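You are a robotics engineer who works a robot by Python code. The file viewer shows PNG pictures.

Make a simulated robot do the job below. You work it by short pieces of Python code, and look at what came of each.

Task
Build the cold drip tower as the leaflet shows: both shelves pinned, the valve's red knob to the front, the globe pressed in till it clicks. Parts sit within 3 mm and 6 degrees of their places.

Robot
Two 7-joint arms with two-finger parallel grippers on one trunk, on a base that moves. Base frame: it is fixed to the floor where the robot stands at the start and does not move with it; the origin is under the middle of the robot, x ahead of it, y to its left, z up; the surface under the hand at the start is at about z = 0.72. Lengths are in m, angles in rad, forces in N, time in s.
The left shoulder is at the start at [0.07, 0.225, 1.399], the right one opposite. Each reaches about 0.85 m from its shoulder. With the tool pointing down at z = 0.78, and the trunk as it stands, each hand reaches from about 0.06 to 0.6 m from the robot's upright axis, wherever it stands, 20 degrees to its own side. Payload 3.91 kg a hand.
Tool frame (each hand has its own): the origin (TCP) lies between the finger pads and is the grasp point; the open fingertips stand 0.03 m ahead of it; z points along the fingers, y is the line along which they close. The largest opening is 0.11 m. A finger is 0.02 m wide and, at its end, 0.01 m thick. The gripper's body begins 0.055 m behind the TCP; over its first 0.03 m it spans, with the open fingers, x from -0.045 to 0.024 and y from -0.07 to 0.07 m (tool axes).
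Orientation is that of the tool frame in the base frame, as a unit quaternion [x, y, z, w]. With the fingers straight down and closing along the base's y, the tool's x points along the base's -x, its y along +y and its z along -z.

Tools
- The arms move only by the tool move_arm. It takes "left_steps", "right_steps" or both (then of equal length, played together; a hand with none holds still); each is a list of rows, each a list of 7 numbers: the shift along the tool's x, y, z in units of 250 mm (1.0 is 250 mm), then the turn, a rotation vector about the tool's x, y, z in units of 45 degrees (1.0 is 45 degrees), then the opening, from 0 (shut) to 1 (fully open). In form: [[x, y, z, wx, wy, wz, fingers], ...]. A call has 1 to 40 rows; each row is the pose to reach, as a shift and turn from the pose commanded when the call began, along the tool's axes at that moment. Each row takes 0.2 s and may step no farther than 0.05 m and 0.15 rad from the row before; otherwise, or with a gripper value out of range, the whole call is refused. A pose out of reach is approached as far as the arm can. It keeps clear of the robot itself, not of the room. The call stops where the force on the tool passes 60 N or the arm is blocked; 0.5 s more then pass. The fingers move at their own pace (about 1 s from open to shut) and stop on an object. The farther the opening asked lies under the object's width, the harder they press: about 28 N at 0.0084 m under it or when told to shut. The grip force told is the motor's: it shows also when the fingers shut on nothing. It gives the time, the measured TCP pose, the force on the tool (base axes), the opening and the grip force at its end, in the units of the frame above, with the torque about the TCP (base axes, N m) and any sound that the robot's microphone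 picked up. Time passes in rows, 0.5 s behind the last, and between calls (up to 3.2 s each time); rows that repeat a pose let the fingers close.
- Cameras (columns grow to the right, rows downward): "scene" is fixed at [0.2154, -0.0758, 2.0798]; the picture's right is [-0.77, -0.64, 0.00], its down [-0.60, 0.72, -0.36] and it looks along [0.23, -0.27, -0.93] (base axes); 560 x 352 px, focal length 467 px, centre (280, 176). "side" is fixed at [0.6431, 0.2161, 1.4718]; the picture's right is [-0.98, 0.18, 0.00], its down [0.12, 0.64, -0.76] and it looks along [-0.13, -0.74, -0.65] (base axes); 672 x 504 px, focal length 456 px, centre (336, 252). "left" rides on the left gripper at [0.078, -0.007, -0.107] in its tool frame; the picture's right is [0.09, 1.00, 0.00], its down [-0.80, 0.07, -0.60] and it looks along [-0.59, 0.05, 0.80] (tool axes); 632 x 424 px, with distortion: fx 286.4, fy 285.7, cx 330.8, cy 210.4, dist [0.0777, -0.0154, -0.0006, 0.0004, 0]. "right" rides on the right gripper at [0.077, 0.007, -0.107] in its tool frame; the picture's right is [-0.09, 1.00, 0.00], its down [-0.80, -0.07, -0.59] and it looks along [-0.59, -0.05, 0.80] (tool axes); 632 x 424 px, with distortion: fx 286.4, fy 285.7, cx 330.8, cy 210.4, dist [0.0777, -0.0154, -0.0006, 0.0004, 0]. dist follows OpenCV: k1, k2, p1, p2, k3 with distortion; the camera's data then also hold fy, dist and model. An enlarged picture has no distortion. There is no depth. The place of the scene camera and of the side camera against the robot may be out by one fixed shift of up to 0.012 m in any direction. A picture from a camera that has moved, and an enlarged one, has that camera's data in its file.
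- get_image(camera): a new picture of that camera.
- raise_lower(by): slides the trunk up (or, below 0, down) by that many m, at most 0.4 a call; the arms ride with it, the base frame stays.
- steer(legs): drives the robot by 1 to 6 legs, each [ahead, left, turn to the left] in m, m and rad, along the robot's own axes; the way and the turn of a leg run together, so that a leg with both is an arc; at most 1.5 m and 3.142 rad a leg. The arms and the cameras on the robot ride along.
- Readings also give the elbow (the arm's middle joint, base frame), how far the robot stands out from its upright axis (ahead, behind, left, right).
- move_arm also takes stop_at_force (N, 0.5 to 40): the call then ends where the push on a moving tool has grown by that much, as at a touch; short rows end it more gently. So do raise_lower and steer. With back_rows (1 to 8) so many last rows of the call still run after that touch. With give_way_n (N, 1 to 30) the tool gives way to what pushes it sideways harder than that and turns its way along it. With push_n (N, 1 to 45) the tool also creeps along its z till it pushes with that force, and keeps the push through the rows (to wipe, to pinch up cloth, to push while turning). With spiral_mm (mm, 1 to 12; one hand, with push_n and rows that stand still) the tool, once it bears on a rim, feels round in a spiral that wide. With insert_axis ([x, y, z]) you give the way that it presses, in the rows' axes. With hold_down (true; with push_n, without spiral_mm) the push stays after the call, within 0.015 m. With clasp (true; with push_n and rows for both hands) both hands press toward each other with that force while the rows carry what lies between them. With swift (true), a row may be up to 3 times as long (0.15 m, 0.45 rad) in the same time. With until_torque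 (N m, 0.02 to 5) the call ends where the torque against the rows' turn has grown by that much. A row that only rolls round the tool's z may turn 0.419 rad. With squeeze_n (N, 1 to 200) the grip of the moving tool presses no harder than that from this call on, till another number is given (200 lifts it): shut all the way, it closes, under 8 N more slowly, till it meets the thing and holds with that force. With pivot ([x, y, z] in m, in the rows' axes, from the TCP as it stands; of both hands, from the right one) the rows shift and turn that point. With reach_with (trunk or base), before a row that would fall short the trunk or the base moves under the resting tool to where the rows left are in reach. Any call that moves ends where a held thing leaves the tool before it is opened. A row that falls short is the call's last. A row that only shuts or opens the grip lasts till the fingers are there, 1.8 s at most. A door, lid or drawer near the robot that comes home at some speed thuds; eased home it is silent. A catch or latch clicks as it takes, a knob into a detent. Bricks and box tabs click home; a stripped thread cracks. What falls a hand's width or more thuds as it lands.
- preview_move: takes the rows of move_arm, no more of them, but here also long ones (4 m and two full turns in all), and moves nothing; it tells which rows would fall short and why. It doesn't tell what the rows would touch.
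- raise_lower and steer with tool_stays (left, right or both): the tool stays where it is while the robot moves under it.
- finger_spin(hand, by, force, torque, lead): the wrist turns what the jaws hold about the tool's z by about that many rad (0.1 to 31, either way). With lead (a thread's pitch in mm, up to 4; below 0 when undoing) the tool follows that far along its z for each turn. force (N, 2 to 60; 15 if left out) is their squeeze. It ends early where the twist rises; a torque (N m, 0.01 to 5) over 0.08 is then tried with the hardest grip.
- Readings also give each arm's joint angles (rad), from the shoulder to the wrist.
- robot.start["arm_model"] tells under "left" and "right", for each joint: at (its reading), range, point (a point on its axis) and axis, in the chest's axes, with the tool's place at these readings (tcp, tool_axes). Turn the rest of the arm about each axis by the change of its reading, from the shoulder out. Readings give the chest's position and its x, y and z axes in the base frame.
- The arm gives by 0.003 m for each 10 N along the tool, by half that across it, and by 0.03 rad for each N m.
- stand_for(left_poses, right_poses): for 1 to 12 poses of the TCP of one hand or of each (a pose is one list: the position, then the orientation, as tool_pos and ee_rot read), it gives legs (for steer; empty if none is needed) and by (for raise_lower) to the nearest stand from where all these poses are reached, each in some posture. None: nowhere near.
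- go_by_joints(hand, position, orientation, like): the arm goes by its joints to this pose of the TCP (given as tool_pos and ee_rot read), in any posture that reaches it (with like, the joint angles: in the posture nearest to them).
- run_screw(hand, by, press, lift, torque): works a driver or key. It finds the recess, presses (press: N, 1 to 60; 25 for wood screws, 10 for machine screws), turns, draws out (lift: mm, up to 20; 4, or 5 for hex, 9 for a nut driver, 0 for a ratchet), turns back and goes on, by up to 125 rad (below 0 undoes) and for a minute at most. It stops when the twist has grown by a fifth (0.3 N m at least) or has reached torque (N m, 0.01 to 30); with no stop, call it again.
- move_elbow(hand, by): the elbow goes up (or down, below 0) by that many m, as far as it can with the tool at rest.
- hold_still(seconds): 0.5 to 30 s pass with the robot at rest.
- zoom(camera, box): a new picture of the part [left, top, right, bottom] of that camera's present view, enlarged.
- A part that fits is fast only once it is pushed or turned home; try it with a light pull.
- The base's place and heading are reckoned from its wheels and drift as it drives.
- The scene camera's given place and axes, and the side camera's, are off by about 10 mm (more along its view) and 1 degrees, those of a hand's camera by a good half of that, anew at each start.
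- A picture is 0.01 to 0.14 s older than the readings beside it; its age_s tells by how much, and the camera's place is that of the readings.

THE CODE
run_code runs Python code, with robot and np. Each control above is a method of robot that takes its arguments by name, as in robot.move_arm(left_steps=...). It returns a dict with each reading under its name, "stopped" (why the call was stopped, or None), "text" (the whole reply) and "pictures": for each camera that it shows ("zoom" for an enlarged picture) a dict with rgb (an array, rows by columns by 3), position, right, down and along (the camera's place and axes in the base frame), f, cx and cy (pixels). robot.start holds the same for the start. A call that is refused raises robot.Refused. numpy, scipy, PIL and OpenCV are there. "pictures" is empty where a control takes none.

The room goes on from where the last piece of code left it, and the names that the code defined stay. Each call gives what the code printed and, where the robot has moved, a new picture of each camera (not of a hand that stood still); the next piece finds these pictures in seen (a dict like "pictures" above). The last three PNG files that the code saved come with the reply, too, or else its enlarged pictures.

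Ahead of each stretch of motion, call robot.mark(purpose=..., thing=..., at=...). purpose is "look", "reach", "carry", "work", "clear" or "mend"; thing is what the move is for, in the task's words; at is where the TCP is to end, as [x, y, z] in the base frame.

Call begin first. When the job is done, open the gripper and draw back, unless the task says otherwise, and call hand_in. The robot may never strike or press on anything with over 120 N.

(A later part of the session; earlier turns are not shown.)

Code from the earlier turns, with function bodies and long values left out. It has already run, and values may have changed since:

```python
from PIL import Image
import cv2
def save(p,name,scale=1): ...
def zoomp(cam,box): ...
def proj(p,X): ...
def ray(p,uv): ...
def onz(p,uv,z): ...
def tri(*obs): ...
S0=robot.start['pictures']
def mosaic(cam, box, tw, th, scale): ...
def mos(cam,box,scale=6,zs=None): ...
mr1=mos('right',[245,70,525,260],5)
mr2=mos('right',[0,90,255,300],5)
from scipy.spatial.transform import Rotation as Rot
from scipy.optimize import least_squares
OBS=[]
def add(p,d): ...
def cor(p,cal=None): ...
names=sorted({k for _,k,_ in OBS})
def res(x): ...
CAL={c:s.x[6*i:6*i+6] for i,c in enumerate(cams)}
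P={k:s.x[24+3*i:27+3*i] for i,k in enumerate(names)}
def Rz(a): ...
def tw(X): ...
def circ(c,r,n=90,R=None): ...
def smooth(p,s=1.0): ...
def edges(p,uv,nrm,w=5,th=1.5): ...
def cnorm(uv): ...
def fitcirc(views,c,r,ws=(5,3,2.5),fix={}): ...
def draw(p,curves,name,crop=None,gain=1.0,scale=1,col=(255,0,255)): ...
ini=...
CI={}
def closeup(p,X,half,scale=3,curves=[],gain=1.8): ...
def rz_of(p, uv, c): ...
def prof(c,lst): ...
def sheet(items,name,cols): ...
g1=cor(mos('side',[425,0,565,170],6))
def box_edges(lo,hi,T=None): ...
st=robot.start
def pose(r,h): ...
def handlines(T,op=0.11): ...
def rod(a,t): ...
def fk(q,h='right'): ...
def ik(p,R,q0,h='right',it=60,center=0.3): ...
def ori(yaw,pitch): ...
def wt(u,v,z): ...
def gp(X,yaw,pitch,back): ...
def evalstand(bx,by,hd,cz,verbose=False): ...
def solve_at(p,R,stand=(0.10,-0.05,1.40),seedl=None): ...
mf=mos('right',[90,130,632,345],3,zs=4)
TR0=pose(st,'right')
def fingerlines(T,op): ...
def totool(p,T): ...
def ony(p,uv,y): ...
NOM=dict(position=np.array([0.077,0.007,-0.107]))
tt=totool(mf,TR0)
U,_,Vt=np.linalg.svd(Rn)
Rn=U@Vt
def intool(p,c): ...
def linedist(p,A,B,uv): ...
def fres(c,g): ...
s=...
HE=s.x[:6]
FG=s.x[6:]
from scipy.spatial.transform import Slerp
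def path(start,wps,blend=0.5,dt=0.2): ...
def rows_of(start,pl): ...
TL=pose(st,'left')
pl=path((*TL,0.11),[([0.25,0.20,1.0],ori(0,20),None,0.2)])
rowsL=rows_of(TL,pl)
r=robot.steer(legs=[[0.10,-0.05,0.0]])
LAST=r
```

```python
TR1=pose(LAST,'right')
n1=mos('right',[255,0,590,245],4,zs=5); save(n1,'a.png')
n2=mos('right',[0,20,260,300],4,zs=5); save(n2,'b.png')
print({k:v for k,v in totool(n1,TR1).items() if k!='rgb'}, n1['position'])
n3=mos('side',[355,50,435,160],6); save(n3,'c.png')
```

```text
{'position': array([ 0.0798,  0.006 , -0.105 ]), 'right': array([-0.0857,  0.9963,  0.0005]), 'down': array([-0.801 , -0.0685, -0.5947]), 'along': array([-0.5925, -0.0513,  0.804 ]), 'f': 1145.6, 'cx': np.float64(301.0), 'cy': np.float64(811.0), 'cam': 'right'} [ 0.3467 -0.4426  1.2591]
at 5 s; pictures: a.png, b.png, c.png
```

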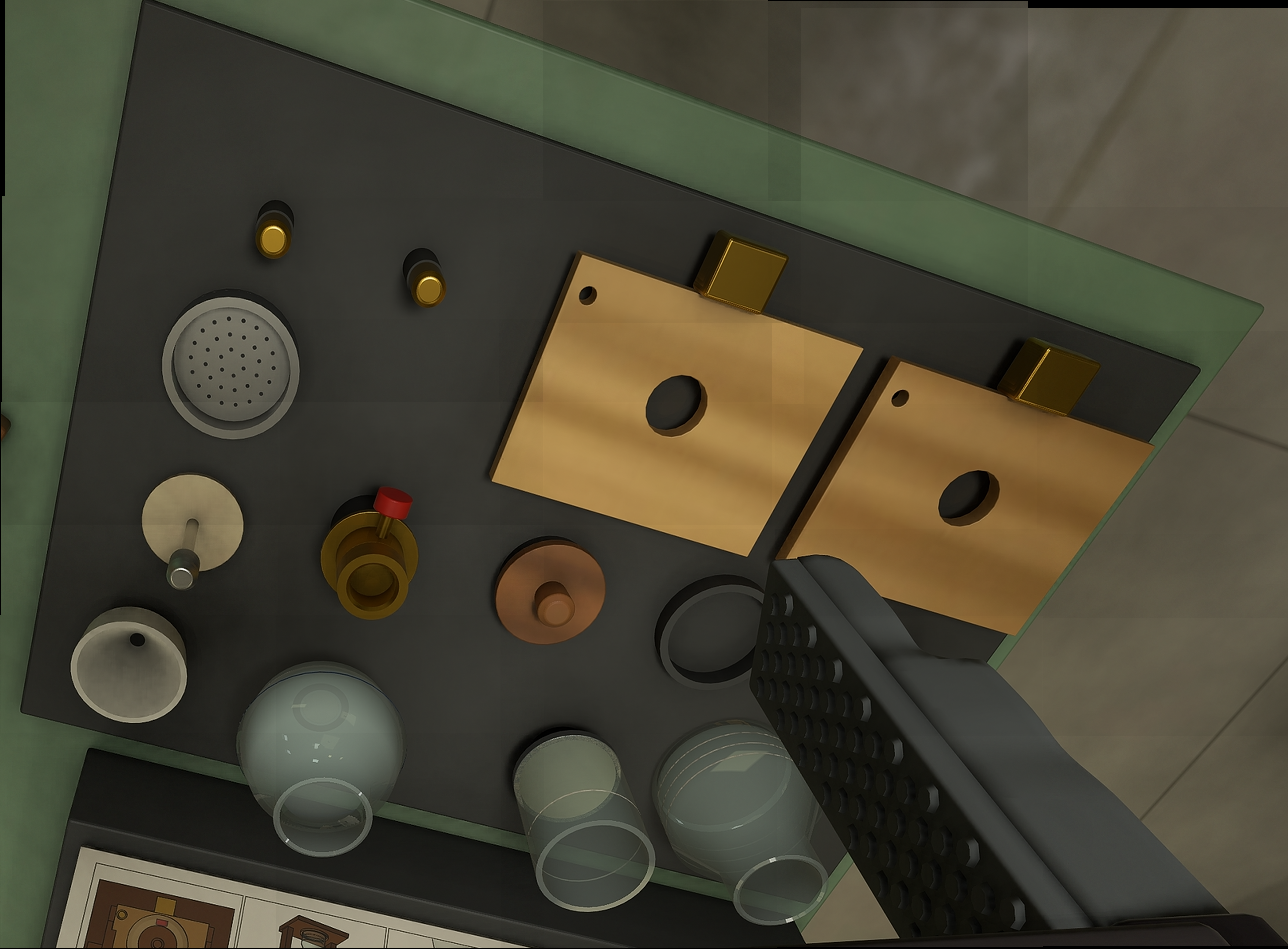

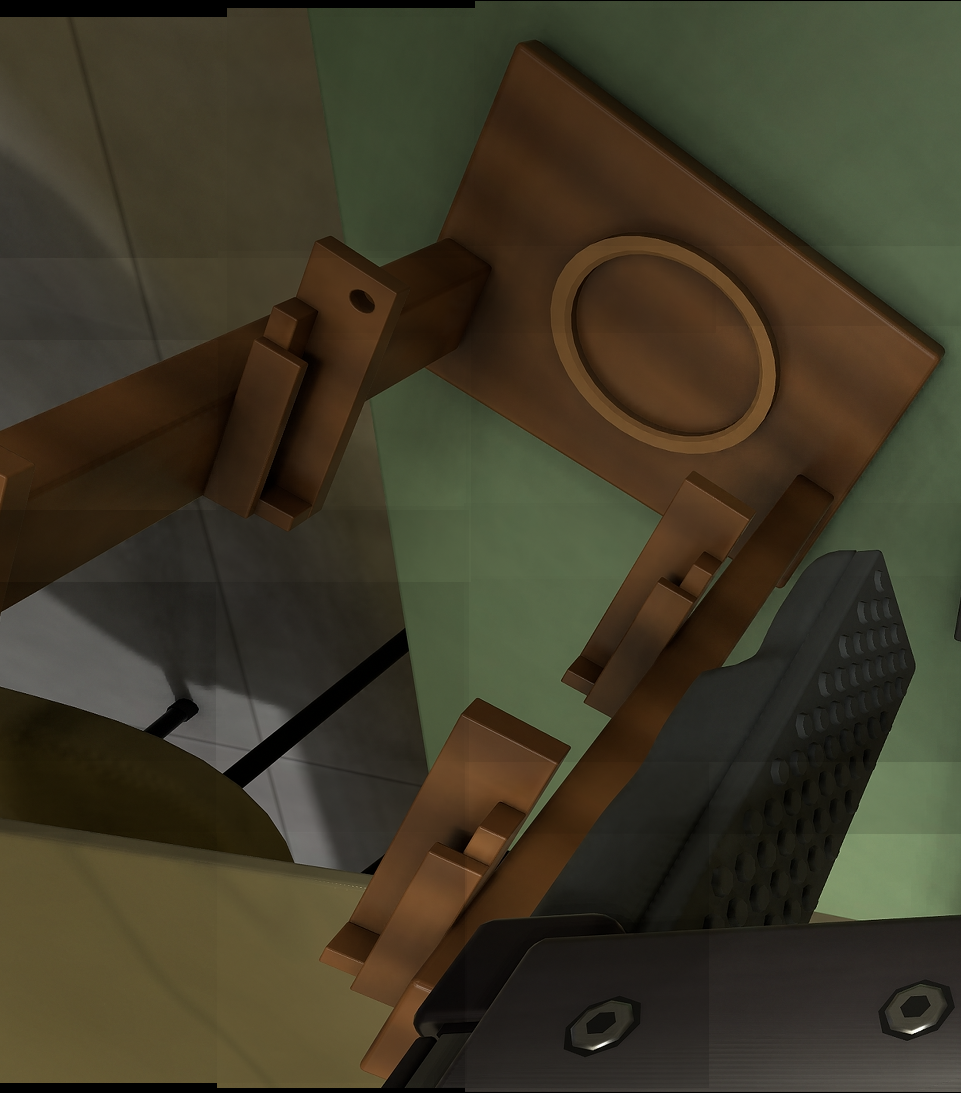

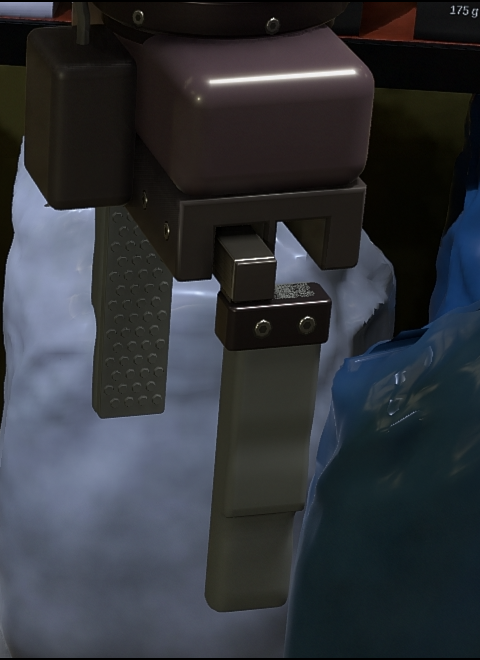

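```python
add(n1,dict(A_fr=(581,255),A_fl=(863,349),A_bl=(748,556),A_br=(492,480),A_pin=(588,295),A_hole=(676,405),B_fr=(898,360),B_fl=(1154,446),B_bl=(1014,636),B_pin=(900,398),B_hole=(969,498),M_br=(20,712),M_fl=(1201,369),pin1=(273,239),pin2=(429,290),ftop=(181,577),lidtop=(556,609),Lbr=(82,847)))
add(n2,dict(Lh=(362,301),LRi=(395,296),LRo=(315,247),LLi=(686,482),LLo=(749,521),ULi=(462,717),ULo=(556,765)))
def handview(p,T,he=None):
    q=intool(p,HE if he is None else he)
    q['position']=T[0]+T[1]@q['position']
    for k in['right','down','along']: q[k]=T[1]@q[k]
    return q
def readpose(p,T):
    # mean of the pose from the camera's stated place and the TCP reading
    Rc=np.stack([p['right'],p['down'],p['along']],1); U,_,Vt=np.linalg.svd(Rc); R=U@Vt@Rn.T
    R=Rot.from_matrix(np.array([R,T[1]])).mean().as_matrix()
    return (p['position']-R@NOM['position']+T[0])/2,R
def pert(T,d): return T[0]+d[:3],Rot.from_rotvec(d[3:6]).as_matrix()@T[1]
H0=readpose(mr1,TR0); H1=readpose(n1,TR1)
g1r=dict(S0['side']); g1r.update(f=g1['f'],cx=g1['cx'],cy=g1['cy'],cam='side')
def res2(x):
    cal=dict(scene=x[0:6],side=x[6:12],left=x[12:18]); he=x[18:24]; fg=x[24:31]; d0=x[31:37]; d1=x[37:43]
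    P={k:x[43+3*i:46+3*i] for i,k in enumerate(names)}
    T0,T1=pert(H0,d0),pert(H1,d1)
    cache={id(mr1):handview(mr1,T0,he),id(mr2):handview(mr2,T0,he),id(n1):handview(n1,T1,he),id(n2):handview(n2,T1,he)}
    r=[]
    for p,k,uv in OBS:
        if id(p) not in cache: cache[id(p)]=cor(p,cal)
        r+=list((proj(cache[id(p)],P[k])-uv)/(3 if k[0]=='M' else 1.))
    for c in cal:
        s=(0.012,0.017) if c in('scene','side') else (0.005,0.008)
        r+=list(cal[c][:3]/s[0])+list(cal[c][3:]/s[1])
    r+=fres(he,fg)+list(he[:3]/0.005)+list(he[3:]/0.01)
    r+=list(d0/np.array([.003,.003,.001,.002,.002,.005]))+list(d1/np.array([.001,.001,.001,.002,.002,.002]))
    for p,T,a,b in [(n3,T1,(97,418),(165,414)),(g1r,T0,(77,757),(148,753))]:
        r+=list((proj(cor(p,cal),T[0]+T[1]@np.array([-fg[0],-fg[6],fg[1]]))-a)/2)+list((proj(cor(p,cal),T[0]+T[1]@np.array([fg[0],-fg[6],fg[1]]))-b)/2)
    for grp in [['A_br','A_fr','A_fl','A_bl','B_br','B_fr','B_fl','B_bl','A_pin','B_pin'],['URi','URo','ULi','ULo','Uh'],['LRi','LRo','LLi','LLo','Lh'],['pin1','pin2'],['M_fr','M_br','M_fl']]:
        z=np.array([P[k][2] for k in grp]); r+=list((z-z.mean())/0.0004)
    for a,b in [('URi','LRi'),('ULi','LLi'),('Uh','Lh')]: r+=list((P[a]-P[b])[:2]/0.0004)
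    return np.array(r)
x0=np.concatenate([CAL['scene'],CAL['side'],CAL['left'],HE,FG,np.zeros(12)]+[P[k] for k in names])
s=least_squares(res2,x0,x_scale=0.01); x=s.x
print(np.sqrt(np.mean(s.fun**2)),np.abs(s.fun).max())
sd=np.sqrt(np.diag(np.linalg.inv(s.jac.T@s.jac)))
Pold=P
CAL=dict(scene=x[0:6],side=x[6:12],left=x[12:18]); HE=x[18:24]; FG=x[24:31]; T0=pert(H0,x[31:37]); T1=pert(H1,x[37:43])
P={k:x[43+3*i:46+3*i] for i,k in enumerate(names)}
print(CAL,'\nHE',HE,sd[18:24],'\nFG',FG,'\n',x[31:43])
for k in ['A_hole','B_hole','A_fr','A_bl','B_bl','Lh','Uh','LLi','LRi','M_fr','pin1','ftop']: print(k,P[k],P[k]-Pold[k],sd[43+3*names.index(k):][:3])
```

```text
0.6325390003690088 3.739498538167254
{'scene': array([ 0.0003,  0.0014,  0.0172, -0.0049,  0.0128,  0.0094]), 'side': array([0.0084, 0.009 , 0.0031, 0.0049, 0.0075, 0.0063]), 'left': array([-0.0024, -0.0063,  0.002 ,  0.0055,  0.0059, -0.0006])} 
HE [-0.0068  0.0016 -0.0031 -0.0034 -0.0037 -0.0061] [0.0002 0.0005 0.0009 0.0021 0.0013 0.0012] 
FG [ 0.0096  0.0299  0.0221 -0.062   0.0254  0.0464  0.0552] 
 [ 0.0004 -0.0016  0.0007  0.001  -0.0003 -0.0003  0.0001  0.0003 -0.0003  0.0008  0.0003 -0.0004]
A_hole [ 0.5152 -0.2998  0.7547] [-0.0015 -0.0059 -0.002 ] [0.0013 0.0013 0.0023]
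B_hole [ 0.5685 -0.1617  0.755 ] [-0.0019 -0.0054 -0.0019] [0.0016 0.0017 0.0023]
A_fr [ 0.4508 -0.3445  0.7543] [-0.0013 -0.0062 -0.002 ] [0.0012 0.0012 0.0023]
A_bl [ 0.589  -0.2582  0.7545] [-0.0015 -0.0056 -0.002 ] [0.0016 0.0014 0.0023]
B_bl [ 0.6426 -0.1207  0.7545] [-0.0019 -0.0053 -0.0021] [0.0018 0.0019 0.0023]
Lh [ 0.428  -0.7355  0.8883] [-0.0001 -0.0066 -0.0012] [0.0012 0.0019 0.0018]
Uh [ 0.428  -0.7358  1.0311] [-0.0001 -0.0066 -0.0011] [0.0012 0.0019 0.0013]
LLi [ 0.4956 -0.6549  0.8886] [-0.0001 -0.006  -0.0011] [0.0012 0.0016 0.0018]
LRi [ 0.4268 -0.7232  0.8888] [-0.     -0.0068 -0.0012] [0.0012 0.0018 0.0018]
M_fr [ 0.3519 -0.51    0.7328] [-0.0009 -0.0069 -0.002 ] [0.0014 0.0015 0.0026]
pin1 [ 0.431  -0.468   0.7764] [-0.001  -0.0063 -0.0017] [0.0011 0.0011 0.0022]
ftop [ 0.5576 -0.5201  0.7995] [-0.0007 -0.0062 -0.0019] [0.0014 0.0013 0.0022]
at 5 s; pictures: none, as the robot has not moved
```

```python
def box_samples(lo,hi,ns):
    lo=np.array(lo,float);hi=np.array(hi,float); X=[];T=[]
    for ax in range(3):
        n=ns[ax]
        if n==0: continue
        t=(np.arange(n)+0.5)/n*0.8+0.1 if n<6 else (np.arange(n)+0.5)/n*0.94+0.03
        o=[a for a in range(3) if a!=ax]
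        for a in (lo[o[0]],hi[o[0]]):
            for b in (lo[o[1]],hi[o[1]]):
                q=np.zeros((n,3)); q[:,ax]=lo[ax]+t*(hi[ax]-lo[ax]); q[:,o[0]]=a; q[:,o[1]]=b; X.append(q); T.append(np.tile(np.eye(3)[ax],(n,1)))
    return np.vstack(X),np.vstack(T)
def circ_samples(c,r,n):
    a=(np.arange(n)+0.5)/n*2*np.pi
    return np.array(c)+np.stack([r*np.cos(a),r*np.sin(a),0*a],1),np.stack([-np.sin(a),np.cos(a),0*a],1)
def cat(L): return np.vstack([l[0] for l in L]),np.vstack([l[1] for l in L])
def place(S,T): return S[0]@T[1].T+T[0],S[1]@T[1].T
TP=dict(x=0.4612,y=-0.689,yaw=np.radians(-45.2),zl=0.8887,zu=1.0311,tr=0.008,vi=0.048,vo=0.072,ur=0.101,ug=0.022,vg=0.0657,hg=0.0105,ul=0.034,vl=0.059,hl=0.0145,us=0.095,uh=0.010,vh=0.056,rh=0.004,uc=0.040,ro=0.048,zr=0.7515,zb=0.7455)
def sbox(s,u0,u1,v0,v1,z0,z1): return ([u0,min(s*v0,s*v1),z0],[u1,max(s*v0,s*v1),z1])
def tower_boxes(t):
    B=[]
    for z in (t['zl'],t['zu']):
        for s in (1,-1):
            B+=[(*sbox(s,0,t['ur'],t['vi'],t['vo'],z-t['tr'],z),(30,8,3)),(*sbox(s,t['ug'],t['ur'],t['vg'],t['vo'],z,z+t['hg']),(20,3,4)),
                (*sbox(s,t['ul'],t['ur'],t['vl'],t['vo'],z+t['hg'],z+t['hl']),(20,5,0)),(*sbox(s,t['us'],t['ur'],t['vi'],t['vg'],z,z+t['hg']),(2,4,3))]
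    for s in (1,-1): B.append((*sbox(s,0.056,0.104,t['vo'],0.092,t['zb'],t['zu']+0.036),(0,0,0)))
    B.append(([-0.035,-0.097,t['zb']-0.015],[0.121,0.097,t['zb']],(0,0,0)))
    return B
def tower_T(t): return np.array([t['x'],t['y'],0]),Rz(t['yaw'])
def tower_local(t):
    L=[box_samples(*b) for b in tower_boxes(t) if sum(b[2])]
    L+=[circ_samples([t['uh'],-t['vh'],z],t['rh'],16) for z in (t['zl'],t['zu'])]
    L+=[circ_samples([t['uc'],0,t['zr']],t['ro'],80)]
    return cat(L)
def occluded(o,X,occ,eps=0.0004):
    out=np.zeros(len(X),bool)
    for lo,hi,T in occ:
        ol=T[1].T@(o-T[0]); d=(X-o)@T[1]; d=np.where(np.abs(d)<1e-9,1e-9,d)
        t1=(np.array(lo)+eps-ol)/d; t2=(np.array(hi)-eps-ol)/d
        tn=np.minimum(t1,t2).max(1); tf=np.maximum(t1,t2).min(1)
        out|=(tn<tf)&(tn<1)&(tf>0)
    return out
def hand_occ(T,op,m=0.002):
    B=[([-0.022-m,-0.060-m,-0.125],[0.022+m,0.060+m,-0.055+m],T),([-0.045-m,-0.018,-0.10],[-0.02,0.018,-0.055+m],T),([-0.042,-0.045,-0.25],[0.042,0.045,-0.10],T)]
    for s in(1,-1):
        lo,hi=sbox(s,-0.0105-m,0.0105+m,op/2-m,op/2+0.014+m,-0.056,0.03+m); B.append((lo,hi,T))
    return B
def match(p,S,occ,w,th=2.0,mask=None):
    X,Tn=S; ok=((X-p['position'])@p['along']>0.03)&~occluded(p['position'],X,occ)
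    if mask is not None: ok&=mask
    idx=np.where(ok)[0]
    if len(idx)==0: return idx,np.zeros((0,2)),np.zeros((0,2))
    uv=proj(p,X[idx]); d=proj(p,X[idx]+1e-4*Tn[idx])-uv; n=np.stack([d[:,1],-d[:,0]],1); n/=np.linalg.norm(n,axis=1,keepdims=True)+1e-12
    e,k=edges(p,uv,n,w,th); return idx[k],e[k],n[k]
def eres(p,X,m): return ((proj(p,X[m[0]])-m[1])*m[2]).sum(1)
def showfit(p,S,occ,name,gain=1.8,crop=None,scale=1):
    im=np.clip(p['rgb']*float(gain),0,255).astype('uint8').copy()
    if scale!=1: im=cv2.resize(im,None,fx=scale,fy=scale,interpolation=cv2.INTER_CUBIC)
    X=S[0]; ok=((X-p['position'])@p['along']>0.03)&~occluded(p['position'],X,occ)
    for u in proj(p,X[ok])*scale-0.5:
        if np.abs(u).max()<1e4: cv2.circle(im,(int(u[0]*16),int(u[1]*16)),14,(0,255,255),-1,cv2.LINE_AA,4)
    if crop: im=im[int(crop[1]*scale):int(crop[3]*scale),int(crop[0]*scale):int(crop[2]*scale)]
    if name: Image.fromarray(im).save(name)
    return im
C={n:cor(globals()[n]) for n in ['md','mt','ml','ms','msp','mst','ml1']}
C.update(mr1=handview(mr1,T0),mr2=handview(mr2,T0),n1=handview(n1,T1),n2=handview(n2,T1))
keys=list(TP); x=np.array([TP[k] for k in keys]); xi=x.copy()
hocc=dict(mt=[],mst=hand_occ(T0,0.11,0.02),mr2=hand_occ(T0,0.11),n2=hand_occ(T1,0.11))
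def tocc(t): return [(b[0],b[1],tower_T(t)) for b in tower_boxes(t)]
for w in (6,4,3,2.5):
    t=dict(zip(keys,x)); S=place(tower_local(t),tower_T(t))
    M={n:match(C[n],S,tocc(t)+hocc[n],w) for n in hocc}
    def f(x):
        t=dict(zip(keys,x)); X=place(tower_local(t),tower_T(t))[0]
        return np.concatenate([eres(C[n],X,M[n]) for n in M]+[(x-xi)/0.003])
    s=least_squares(f,x,loss='cauchy',f_scale=0.7,x_scale=0.001); x=s.x
    print(w,{n:len(M[n][0]) for n in M},np.median(np.abs(s.fun)))
TP=dict(zip(keys,x)); print({k:round(float(v),4) for k,v in TP.items()},np.degrees(TP['yaw']))
S=place(tower_local(TP),tower_T(TP))
showfit(C['mt'],S,tocc(TP),'a.png',crop=(150,60,620,960),scale=1.6); showfit(C['n2'],S,tocc(TP)+hocc['n2'],'b.png',scale=1.3)
```

```text
6 {'mt': 795, 'mst': 781, 'mr2': 430, 'n2': 702} 0.6854074350343794
4 {'mt': 811, 'mst': 752, 'mr2': 430, 'n2': 710} 0.5998697970951892
3 {'mt': 815, 'mst': 747, 'mr2': 429, 'n2': 701} 0.5166321035550924
2.5 {'mt': 804, 'mst': 727, 'mr2': 418, 'n2': 679} 0.5049227647797416
{'x': 0.4608, 'y': -0.6891, 'yaw': -0.7864, 'zl': 0.8883, 'zu': 1.0313, 'tr': 0.0074, 'vi': 0.0481, 'vo': 0.0725, 'ur': 0.102, 'ug': 0.0218, 'vg': 0.0655, 'hg': 0.0106, 'ul': 0.0336, 'vl': 0.0591, 'hl': 0.0147, 'us': 0.0949, 'uh': 0.0096, 'vh': 0.056, 'rh': 0.0036, 'uc': 0.0403, 'ro': 0.0481, 'zr': 0.7507, 'zb': 0.7455} -45.05827690002367
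at 5 s; pictures: a.png, b.png
```

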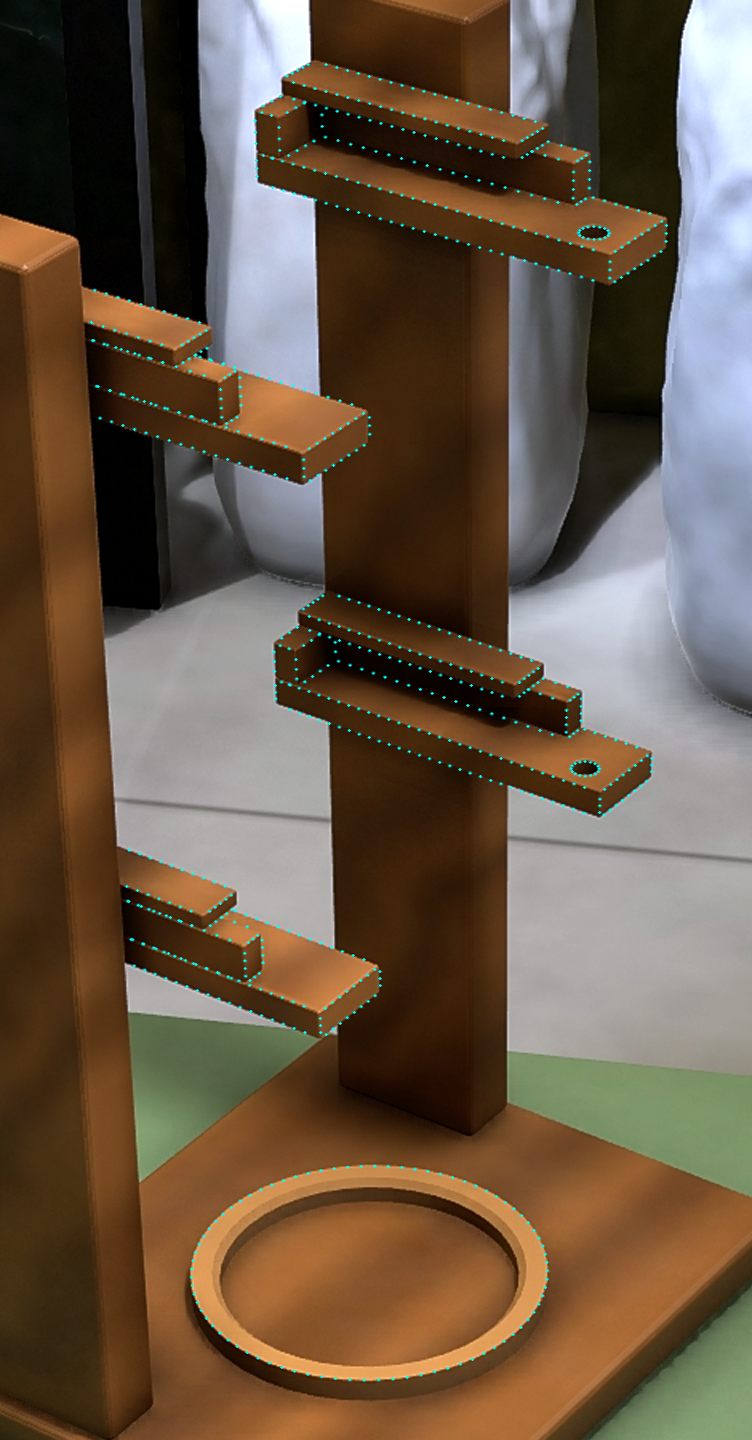

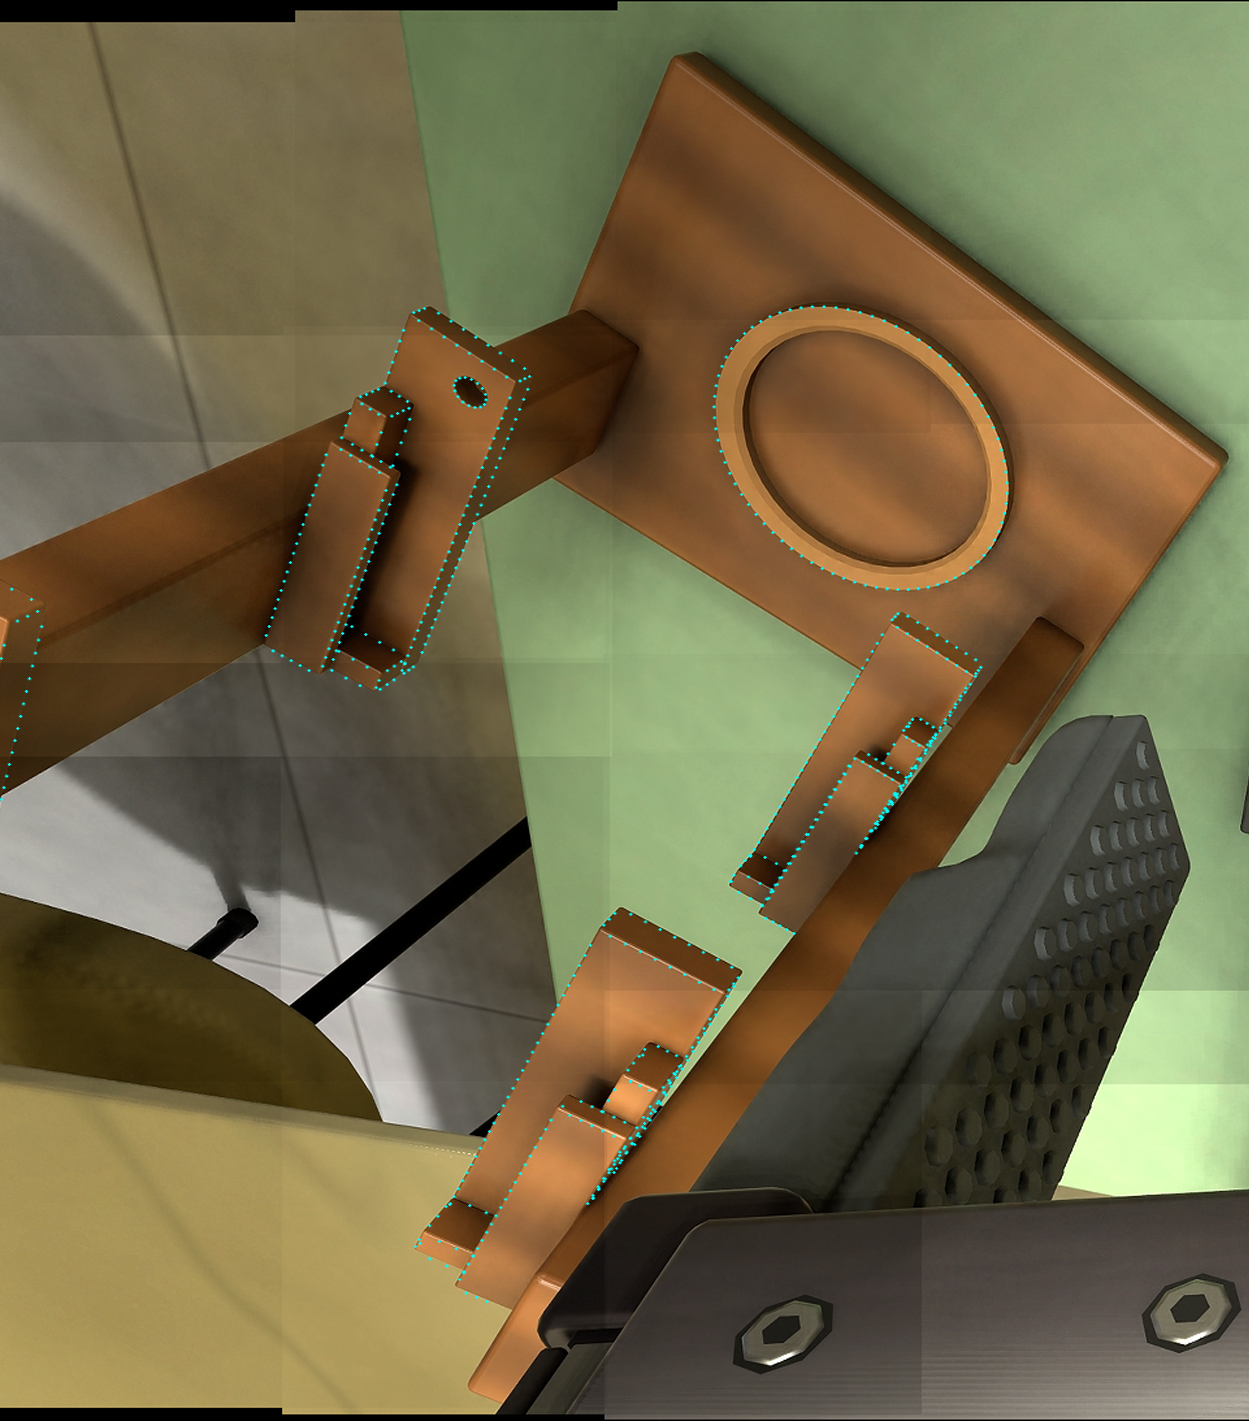

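```python
TO=np.array([TP['x'],TP['y'],0]); TY=TP['yaw']; ty=np.degrees(TY)
vw=dict(carafe=['n1'],chamber=['n1'],globe=['n1'],funnel=['mr1','n1'],fdisc=['mr1','n1'],sieve=['mr1','n1'],valve=['mr1','n1'],vfl=['mr1','n1'],lid=['mr1','n1'])
for k,(a,b,w,more) in ini.items():
    X,e=tri((C['md'],a),(C['msp'],b)); X[2]+=0.0007
    x,e2=fitcirc([C[n] for n in ['md','msp']+vw[k]],X,CI[k][3]); CI[k]=x; print(k,x,round(e2,2))
for k,a,b,r0 in [('ringA',(540,855),(449,598),0.031),('ringB',(448,1130),(272,686),0.0235)]:
    X,e=tri((C['md'],a),(C['msp'],b)); x,e2=fitcirc([C[n] for n in ['md','msp','mr1']],X,r0); CI[k]=x; print(k,x,round(e2,2))
for k,r0 in [('carafe',0.0198),('chamber',0.0255),('globe',0.0198),('funnel',0.026),('sieve',0.0255),('valve',0.012)]:
    x,e2=fitcirc([C[n] for n in ['md','msp','n1']],CI[k][:3],r0,ws=(3,2.5,2)); print(k,'inner',x,round(e2,2)); CI[k+'_in']=x
x,e=fitcirc([C['mt'],C['mr2'],C['n2']],wt(0.0403,0,0.748),0.040,ws=(3,2.5,2)); print('ring inner',tw(x[:3]),x[3],e)
SP=dict(w=0.065,db=0.054,df=0.044,th=0.008,rh=0.0135,pu=-0.0305,pv=-0.056,rp=0.0036,hw=0.014,hd=0.024,ht=0.007,hb=0.015)
def shelf_boxes(s): return [([-s['df'],-s['w'],-s['th']],[s['db'],s['w'],0],(30,40,3)),([-s['df']-s['hd'],-s['hw'],-s['hb']],[-s['df'],s['hw'],s['ht']],(0,0,0))]
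def shelf_local(s): return cat([box_samples(*shelf_boxes(s)[0]),circ_samples([0,0,0],s['rh'],36),circ_samples([s['pu'],s['pv'],0],s['rp'],14)])
def socc(T,s=None): return [(b[0],b[1],T) for b in shelf_boxes(s or SP)]
ks=['w','db','df','th','rh','pu','pv','rp']
x=np.r_[P['A_hole'],np.radians(-21),P['B_hole'],np.radians(-21),[SP[k] for k in ks]]; xi=x.copy()
hocc=dict(md=[],msp=[],mr1=hand_occ(T0,0.11),n1=hand_occ(T1,0.11))
def un(x):
    s=dict(SP); s.update(zip(ks,x[8:])); TA=(x[:3],Rz(x[3])); TB=(x[4:7],Rz(x[7])); L=shelf_local(s); return s,TA,TB,cat([place(L,TA),place(L,TB)])
for w in (6,4,3,2.5):
    s_,TA,TB,S=un(x); M={n:match(C[n],S,socc(TA,s_)+socc(TB,s_)+hocc[n],w) for n in hocc}
    s=least_squares(lambda x:np.concatenate([eres(C[n],un(x)[3][0],M[n]) for n in M]+[(x-xi)/0.01]),x,loss='cauchy',f_scale=0.7,x_scale=0.001); x=s.x
SP,TA,TB,S=un(x); print(x[:8],np.degrees(x[[3,7]]),{k:round(float(v),4) for k,v in SP.items()},np.median(np.abs(s.fun)))
yA,yB=np.degrees(x[[3,7]])
hb=box_edges(*shelf_boxes(SP)[1][:2],TA)
hc=TA[0]+TA[1]@np.array([-0.056,0,0])
it=[closeup(C[n],hc,0.035,7,hb,gain=2.5)[0] for n in ['md','mr1','ml1']]
it+=[closeup(C[n],P['pin2']-[0,0,0.015],0.035,7,prof(P['pin2'],[(0.0065,P['pin2'][2]-0.002),(0.0065,P['pin2'][2]-0.020),(0.007,0.733)]),gain=3)[0] for n in ['md','mr1','ml1']]
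it+=[closeup(C[n],P['ftop']-[0,0,0.03],0.045,5.4,prof(P['ftop'],[(0.006,P['ftop'][2]-0.002),(0.006,P['ftop'][2]-0.018),(0.0243,0.733)]),gain=2)[0] for n in ['md','mr1']]
it+=[closeup(C['md'],CI['funnel'][:3]-[0,0,0.01],0.045,5.4,prof(CI['funnel'],[(0.0285,CI['funnel'][2]-0.018),(0.018,0.733)]),gain=1.5)[0]]
sheet(it,'a.png',3)
```

```text
carafe [ 0.7304 -0.2464  0.8339  0.0226] 0.25
chamber [ 0.7088 -0.3376  0.833   0.0286] 0.25
globe [ 0.6589 -0.4663  0.8457  0.0226] 0.25
funnel [ 0.6195 -0.558   0.7695  0.0285] 0.25
fdisc [ 0.5578 -0.5201  0.739   0.0244] 0.25
sieve [ 0.4839 -0.4919  0.7555  0.0295] 0.25
valve [ 0.5699 -0.437   0.7977  0.0157] 0.24
vfl [ 0.5698 -0.437   0.7669  0.0227] 0.28
lid [ 0.6035 -0.3496  0.7514  0.0265] 0.25
ringA [ 0.6374 -0.2621  0.7457  0.0297] 0.25
ringB [ 0.6712 -0.1747  0.7537  0.0236] 0.24
carafe inner [ 0.7304 -0.2464  0.8339  0.0197] 0.25
chamber inner [ 0.7088 -0.3376  0.833   0.0255] 0.25
globe inner [ 0.6587 -0.4663  0.8457  0.0199] 0.26
funnel inner [ 0.6195 -0.5582  0.7693  0.0255] 0.23
sieve inner [ 0.4838 -0.4919  0.7554  0.0255] 0.26
valve inner [ 0.5698 -0.4371  0.7976  0.0117] 0.24
ring inner [0.0395 0.0007 0.7495] 0.04045912798668969 0.2586132583610309
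[ 0.5153 -0.2996  0.755  -0.3692  0.5686 -0.1616  0.7552 -0.3695] [-21.1528 -21.172 ] {'w': 0.065, 'db': 0.0541, 'df': 0.0441, 'th': 0.0093, 'rh': 0.0132, 'pu': -0.0305, 'pv': -0.0562, 'rp': 0.0036, 'hw': 0.014, 'hd': 0.024, 'ht': 0.007, 'hb': 0.015} 0.24862165730833216
at 5 s; pictures: a.png
```

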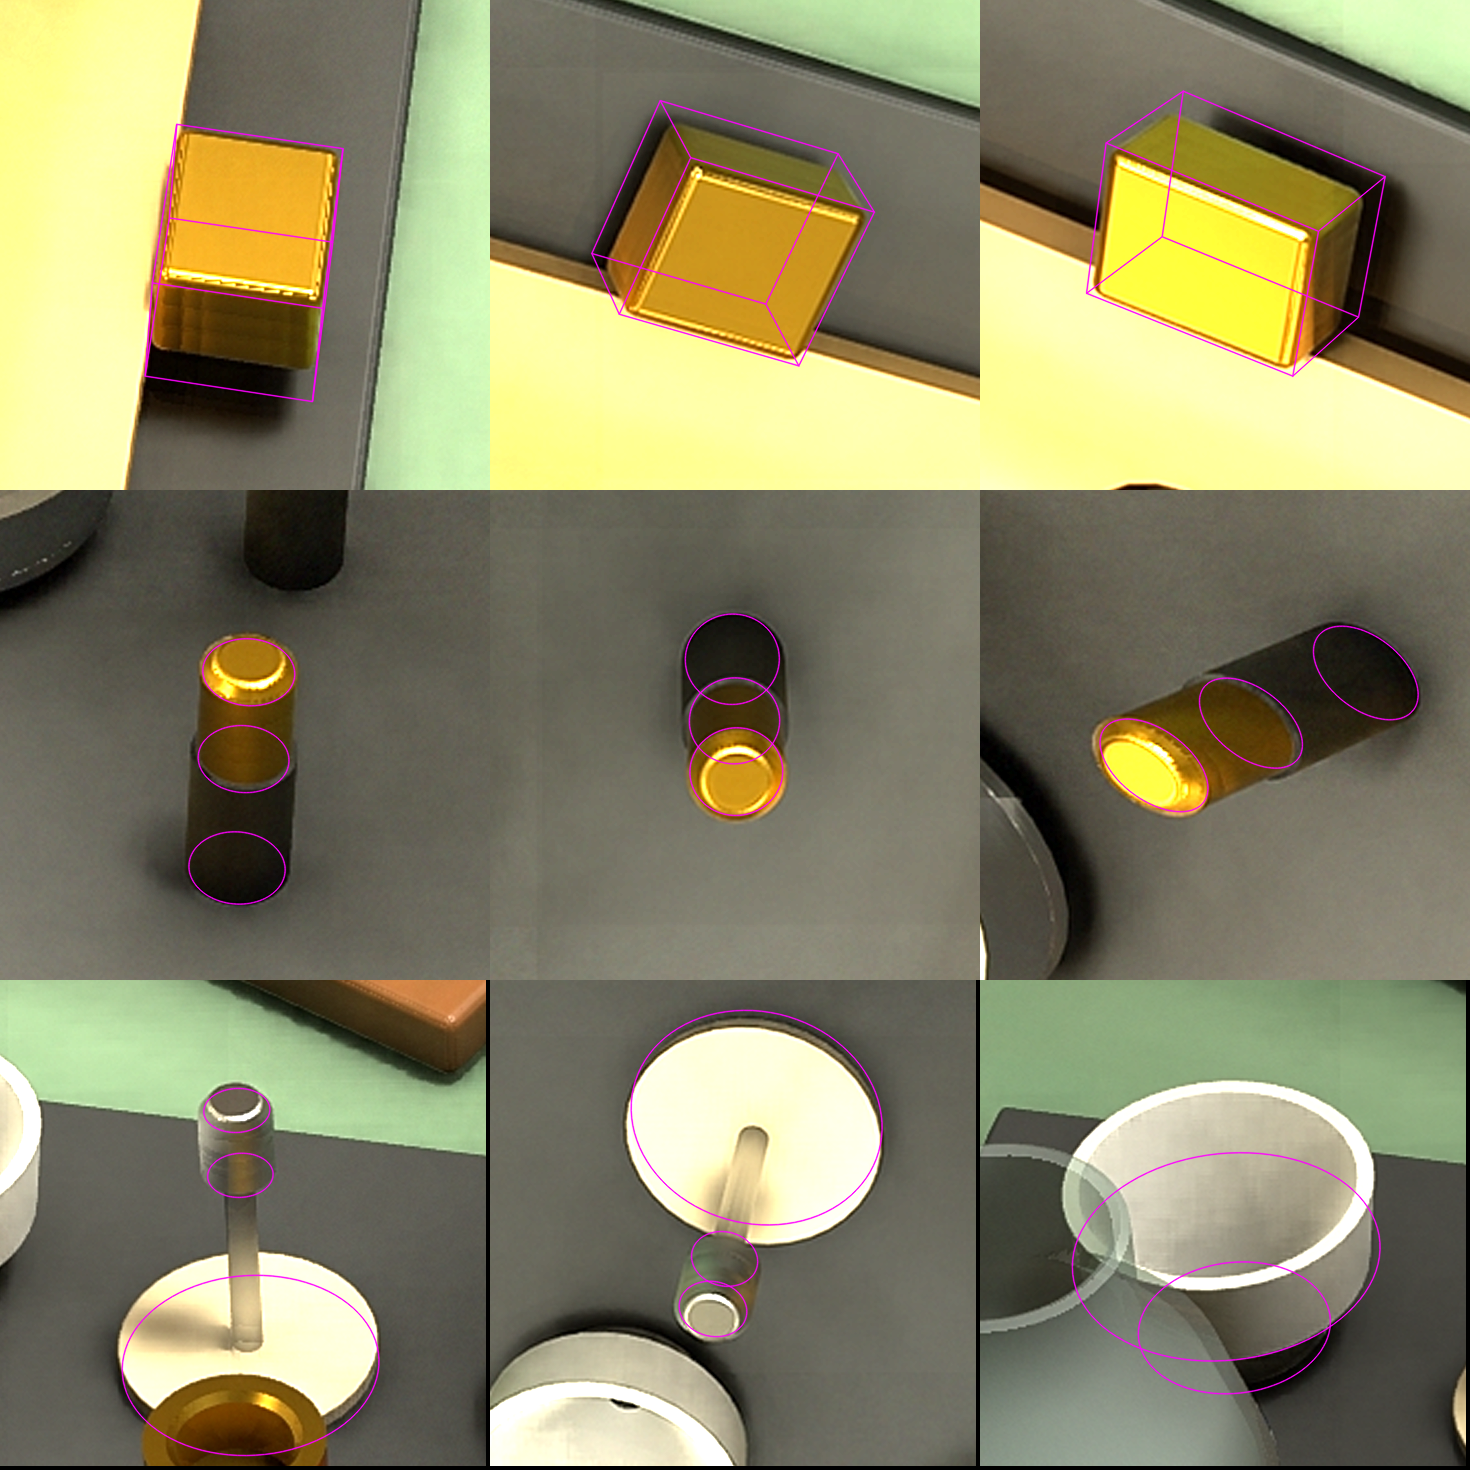

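```python
SP.update(hw=0.0135,ht=0.006,hb=0.013,th=0.009)
ZM=0.733
# profiles: (r, z below the top) 
PROF=dict(carafe=[(0.0226,0),(0.0226,-0.026),(0.039,-0.058),(0.039,-0.100)],
 funnel=[(0.0285,0),(0.027,-0.021),(0.0185,-0.022),(0.0185,-0.035)],
 chamber=[(0.0286,0),(0.0286,-0.081),(0.012,-0.082),(0.012,-0.096)],
 filter=[(0.007,0),(0.007,-0.017),(0.003,-0.018),(0.003,-0.060),(0.0244,-0.0605),(0.0244,-0.066)],
 sieve=[(0.0295,0),(0.0295,-0.015),(0.0245,-0.016),(0.0245,-0.022)],
 valve=[(0.0157,0),(0.0157,-0.030),(0.0227,-0.0305),(0.0227,-0.034),(0.012,-0.0345),(0.012,-0.046),(0.003,-0.047),(0.003,-0.062)],
 globe=[(0.0226,0),(0.0226,-0.021),(0.036,-0.034),(0.042,-0.063),(0.034,-0.085),(0.012,-0.094),(0.010,-0.110)],
 lid=[(0.008,0),(0.008,-0.016),(0.0265,-0.0165),(0.0265,-0.022),(0.0185,-0.0225),(0.0185,-0.030)],
 pin1=[(0.007,0),(0.007,-0.020),(0.003,-0.0205),(0.003,-0.041)])
PROF['pin2']=PROF['pin1']
W={k:CI[k][:3].copy() for k in ['carafe','funnel','chamber','sieve','valve','globe']}
W.update(filter=np.r_[CI['fdisc'][:2],P['ftop'][2]],lid=np.r_[CI['lid'][:2],P['lidtop'][2]],pin1=P['pin1'].copy(),pin2=P['pin2'].copy())
W0={k:v.copy() for k,v in W.items()}
WS=dict(A=TA,B=TB)
def sd_box(X,lo,hi,T):
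    q=np.abs((X-T[0])@T[1]-(np.array(lo)+hi)/2)-(np.array(hi)-lo)/2
    return np.linalg.norm(np.maximum(q,0),axis=1)+np.minimum(q.max(1),0)
def sd_rev(X,c,pr):
    r=np.linalg.norm(X[:,:2]-c[:2],axis=1); z=X[:,2]-c[2]; pts=np.array([(0,pr[0][1])]+list(pr)+[(0,pr[-1][1])]); Q=np.stack([r,z],1); d=np.full(len(X),9.)
    for a,b in zip(pts[:-1],pts[1:]):
        t=np.clip((Q-a)@(b-a)/((b-a)@(b-a)),0,1); d=np.minimum(d,np.linalg.norm(Q-a-t[:,None]*(b-a),axis=1))
    pr=np.array(pr); ins=(z<pr[0,1])&(z>pr[-1,1])&(r<np.interp(-z,-pr[:,1],pr[:,0])); return np.where(ins,-d,d)
TM=(np.r_[P['M_fr'][:2],0],Rz(np.radians(-21.16)))
Lq=lambda k:TM[1].T@(P[k]-TM[0])
print('leaflet in mat axes',Lq('Lbl'),Lq('Lbr'),Lq('Ltr'),Lq('M_br'),Lq('M_fl'))
def world_sd(X,skip=()):
    D={'table':sd_box(X,[-0.035,-0.40,0.68],[0.7,0.51,ZM],TM),'plinth':sd_box(X,[0.340,0.03,0.7],[0.55,0.49,0.80],TM)}
    a,b=Lq('Lbr'),Lq('Ltr'); ang=np.arctan2(b[0]-a[0],b[2]-a[2])
    D['leaflet']=sd_box(X,[0,0,0],[0.01,0.42,0.3],(P['Lbr'],TM[1]@Rot.from_rotvec([0,ang,0]).as_matrix()))
    D['tower']=np.min([sd_box(X,*b) for b in tocc(TP)]+[sd_rev(X,wt(0.04,0,TP['zr']),[(0.048,0),(0.048,-0.006)])] if 'ring' not in skip else [sd_box(X,*b) for b in tocc(TP)],0)
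    for k in WS: D['shelf'+k]=np.min([sd_box(X,*b) for b in socc(WS[k])],0)
    for k in W: D[k]=sd_rev(X,W[k],PROF[k])
    for k in ['ringA','ringB']: D[k]=sd_rev(X,CI[k][:3],[(CI[k][3],0),(CI[k][3],-0.02)])
    for k,(r,z) in dict(pin1=(0.0075,0.7565),pin2=(0.0075,0.7565),valve=(0.018,0.763),globe=(0.015,0.752),chamber=(0.018,0.752),lid=(0.024,0.746)).items(): D['holder_'+k]=sd_rev(X,np.r_[W0[k][:2],z],[(r,0),(r,-0.03)])
    return {k:v for k,v in D.items() if k not in skip}
def surf(lo,hi,h=0.004):
    g=[np.linspace(a,b,max(2,int(np.ceil((b-a)/h))+1)) for a,b in zip(lo,hi)]; G=np.stack(np.meshgrid(*g,indexing='ij'),-1); m=np.ones(G.shape[:3],bool); m[1:-1,1:-1,1:-1]=False; return G[m]
def revpts(pr,h=0.005):
    pr=np.array(pr); zs=np.unique(np.r_[np.arange(pr[0,1],pr[-1,1],-h),pr[:,1]]); return np.vstack([circ([0,0,z],np.interp(-z,-pr[:,1],pr[:,0]),28) for z in zs])
BODY=np.vstack([surf([-0.022,-0.058,-0.10],[0.024,0.058,-0.055],0.006),surf([-0.045,-0.018,-0.10],[-0.02,0.018,-0.06],0.007),revpts([(0.04,-0.10),(0.04,-0.14),(0.052,-0.15),(0.062,-0.19),(0.05,-0.235)],0.012)])
CAMP=surf([0.073,-0.013,-0.140],[0.110,0.020,-0.100],0.008)
def fingerpts(op): return np.vstack([surf(*sbox(s,-0.01,0.01,op/2,op/2+t,a,b)) for s in(1,-1) for t,a,b in [(0.010,0.008,0.03),(0.0135,-0.042,0.008),(0.015,-0.055,-0.042)]])
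def check(pl,held=None,skip=(),skipheld=(),sub=2,lim=0.015):
    worst={}
    seq=[]
    for i,(p,R,o) in enumerate(pl):
        if i and sub>1: seq.append((i-0.5,(p+pl[i-1][0])/2,Rot.from_matrix(np.array([R,pl[i-1][1]])).mean().as_matrix(),(o+pl[i-1][2])/2))
        seq.append((i,p,R,o))
    for i,p,R,o in seq:
        G=dict(body=BODY,cam=CAMP,finger=fingerpts(max(o,held[1] if held else 0)))
        if held: G['held']=held[0]
        for g,X in G.items():
            for k,d in world_sd(X@R.T+p,tuple(skip)+(tuple(skipheld) if g=='held' else ())).items():
                if d.min()<worst.get((g,k),(lim,))[0]: worst[(g,k)]=(d.min(),i)
    print(len(pl),'rows;',' | '.join('%s-%s %.1f@%g'%(g,k,d*1000,i) for (g,k),(d,i) in sorted(worst.items(),key=lambda a:a[1][0])))
def heldpts(k,T,top=None): return (revpts(PROF[k])+(W[k] if top is None else top)-T[0])@T[1]
G=gp(W['carafe']-[0,0,0.012],-10,60,0.015); PRE=(G[0]-0.06*G[1][:,2]+[0,0,0.015],G[1])
check([(*PRE,0.11),(*G,0.065)],lim=0.04)
E=gp(wt(0.0403,0,TP['zb']+0.1-0.012),ty,60,0.015)
hp=heldpts('carafe',G)
check([(E[0]+wt(-0.06,0,0.012)-wt(0,0,0),E[1],0.045),(E[0]+[0,0,0.012],E[1],0.045)],held=(hp,0.045),skip=['carafe'],lim=0.03)
check([(*E,0.056)],skip=['carafe'],lim=0.03)
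ch=np.array([0.1005,-0.0515,1.397]); q0=np.array(LAST['right_joint angles'])
q1,e,m=ik(PRE[0]-ch,PRE[1],[0.2,0.35,-0.7,1.2,0.3,-0.6,0.9],center=0.1); print(q1,e,m,PRE[0])
for t in np.linspace(0,1,6):
    x,R,pts,_=fk(q0+t*(q1-q0)); print(x+ch,pts[3]+ch,R[:,2])
```

```text
leaflet in mat axes [0.3559 0.4615 0.8   ] [0.3551 0.0485 0.8008] [0.5043 0.0473 1.0555] [ 0.3285 -0.0004  0.7328] [-0.0003  0.4808  0.7327]
2 rows; finger-carafe 8.7@1 | finger-chamber 12.3@0.5 | cam-shelfB 29.0@1 | cam-shelfA 35.0@1
2 rows; held-tower 6.8@0 | finger-tower 11.4@1 | body-tower 13.7@1 | held-table 24.5@0
1 rows; body-tower 9.3@0 | finger-tower 12.1@0
[ 0.2063  0.3845 -0.9235  1.2509  0.6251 -0.4927  0.7266] 5.152316738269515e-16 [1.3582 0.7859 1.6422 1.216  0.841  1.5144 2.2754] [ 0.6664 -0.2352  0.8744]
[ 0.417  -0.446   1.1575] [ 0.171  -0.5347  1.5467] [ 0.0009  0.0004 -1.    ]
[ 0.5284 -0.4089  1.1093] [ 0.179  -0.5697  1.4485] [ 0.3614  0.287  -0.8871]
[ 0.6172 -0.3892  1.0642] [ 0.1918 -0.5684  1.3448] [ 0.654   0.3523 -0.6695]
[ 0.6709 -0.3678  1.0026] [ 0.2077 -0.5314  1.2486] [ 0.8317  0.2313 -0.5048]
[ 0.6861 -0.3198  0.931 ] [ 0.2241 -0.463   1.1714] [ 0.8889  0.033  -0.4569]
[ 0.6664 -0.2352  0.8744] [ 0.2377 -0.3719  1.1226] [ 0.8529 -0.1504 -0.5   ]
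at 5 s; pictures: none, as the robot has not moved
```

```python
def quat(R): return [float(a) for a in Rot.from_matrix(R).as_quat()]
def brief(r):
    print('t',r.get('time_s'),'stopped:',r['stopped'],'| pos',r['right_tool_pos'],'F',r['right_contact_force'],'Tq',r['right_torque'],'open',r['right_opening'],'grip',r['right_grip_force'],'q',r['right_joint angles'],'chest z',r['chest position'][2])
    known=('time_s','left_','right_tool','right_ee','right_contact','right_torque','right_opening','right_grip','right_joint angles','right_elbow','trunk travel','robot x','stands out','chest ','left joints allow')
    for l in r['text'].split('\n'):
        if not l.startswith(known): print('   >>',l)
robot.mark(purpose='reach',thing='carafe',at=list(map(float,G[0])))
LAST=robot.go_by_joints(hand='right',position=list(map(float,PRE[0])),orientation=quat(PRE[1]),like=list(map(float,q1))); brief(LAST)
CMD=[PRE[0].copy(),PRE[1].copy(),0.11]
```

```text
t 9.2 stopped: None | pos [0.6682, -0.2353, 0.8746] F [0.4, -0.2, -0.7] Tq [0.0, 0.0, 0.01] open 0.11 grip 0.1 q [0.195, 0.405, -0.93, 1.279, 0.635, -0.497, 0.724] chest z 1.396
at 9 s; pictures: scene, right, side
```

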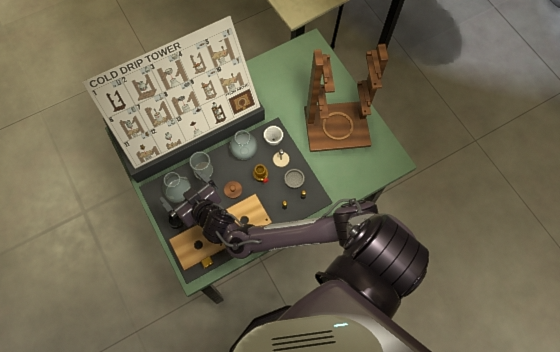

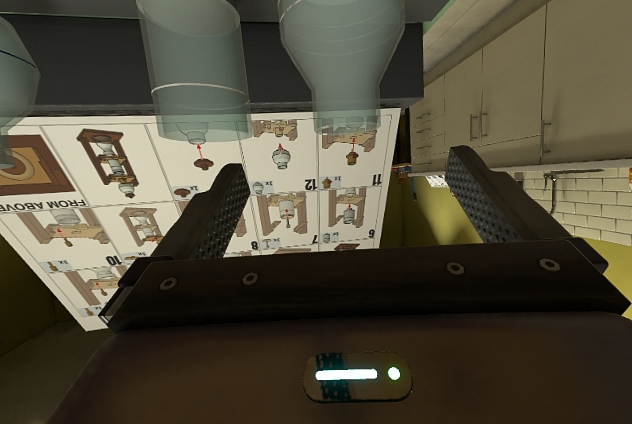

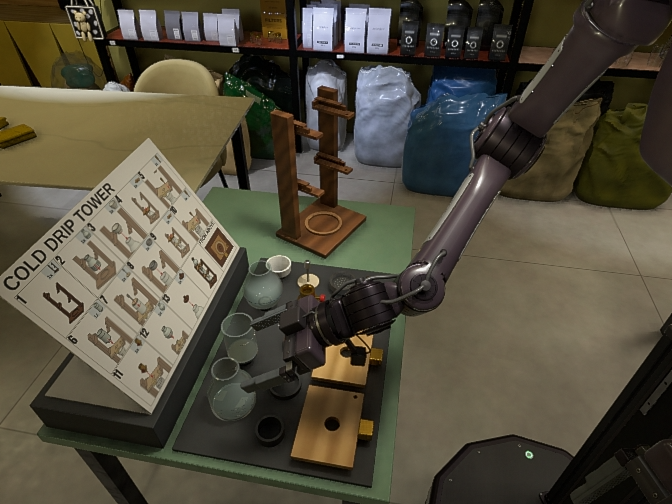

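```python
def hmos(box=(0,0,632,290),scale=2.5,zs=3):
    return mos('right',list(box),scale,zs=zs)
def flip(p):
    q={k:v for k,v in p.items() if k!='_sm'}; H,Wd=p['rgb'].shape[:2]
    q['rgb']=p['rgb'][::-1,::-1].copy(); q['right']=-p['right']; q['down']=-p['down']; q['cx']=Wd-p['cx']; q['cy']=H-p['cy']; return q
def sil_samples(p,c,pr,R=None,n=10):
    """silhouette samples of a solid of revolution (axis R[:,2] through c) as seen from p"""
    R=np.eye(3) if R is None else R; o=R.T@(p['position']-c); d=np.hypot(o[0],o[1]); a0=np.arctan2(o[1],o[0]); X=[];T=[]
    for (r0,z0),(r1,z1) in zip(pr[:-1],pr[1:]):
        if abs(z1-z0)<0.004: continue
        k=(r1-r0)/(z1-z0); ca=np.clip((r0+k*(o[2]-z0))/d,-1,1); t=np.linspace(0.12,0.88,n)[:,None]
        for s in(1,-1):
            a=a0+s*np.arccos(ca); A=np.array([r0*np.cos(a),r0*np.sin(a),z0]);B=np.array([r1*np.cos(a),r1*np.sin(a),z1])
            X.append(A+t*(B-A)); T.append(np.tile((B-A)/np.linalg.norm(B-A),(n,1)))
    return np.vstack(X)@R.T+c,np.vstack(T)@R.T
def part_samples(p,k,c=None,R=None,rims=(0,)):
    c=W[k] if c is None else c; R=np.eye(3) if R is None else R
    return cat([sil_samples(p,c,PROF[k],R)]+[place(circ_samples([0,0,PROF[k][i][1]],PROF[k][i][0],36),(c,R)) for i in rims])
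h=hmos(); Tc=(CMD[0],CMD[1]); Tr=readpose(h,pose(LAST,'right'))
def dpose(A,B): return np.round((A[0]-B[0])*1000,1),np.round(np.degrees(Rot.from_matrix(A[1]@B[1].T).as_rotvec()),2)
print('read-cmd',dpose(Tr,Tc),dpose(pose(LAST,'right'),Tc))
v=flip(handview(h,Tc))
showfit(v,cat([part_samples(v,k,rims=range(len(PROF[k]))) for k in ['carafe','chamber','globe']]+[(np.array([P['Lbl']]),np.zeros((1,3)))]),[],'a.png',gain=1.6)
sd_=cor(mos('side',[200,290,360,430],6)); draw(sd_,fingerlines(Tc,0.11)+prof(W['carafe'],[(0.0226,W['carafe'][2])]),'b.png',gain=1.8)
```

```text
read-cmd (array([ 0.5, -0.7,  0.3]), array([ 0.02, -0.03,  0.32])) (array([ 1.8, -0.1,  0.2]), array([ 0.01, -0.08,  0.34]))
at 9 s; pictures: a.png, b.png
```

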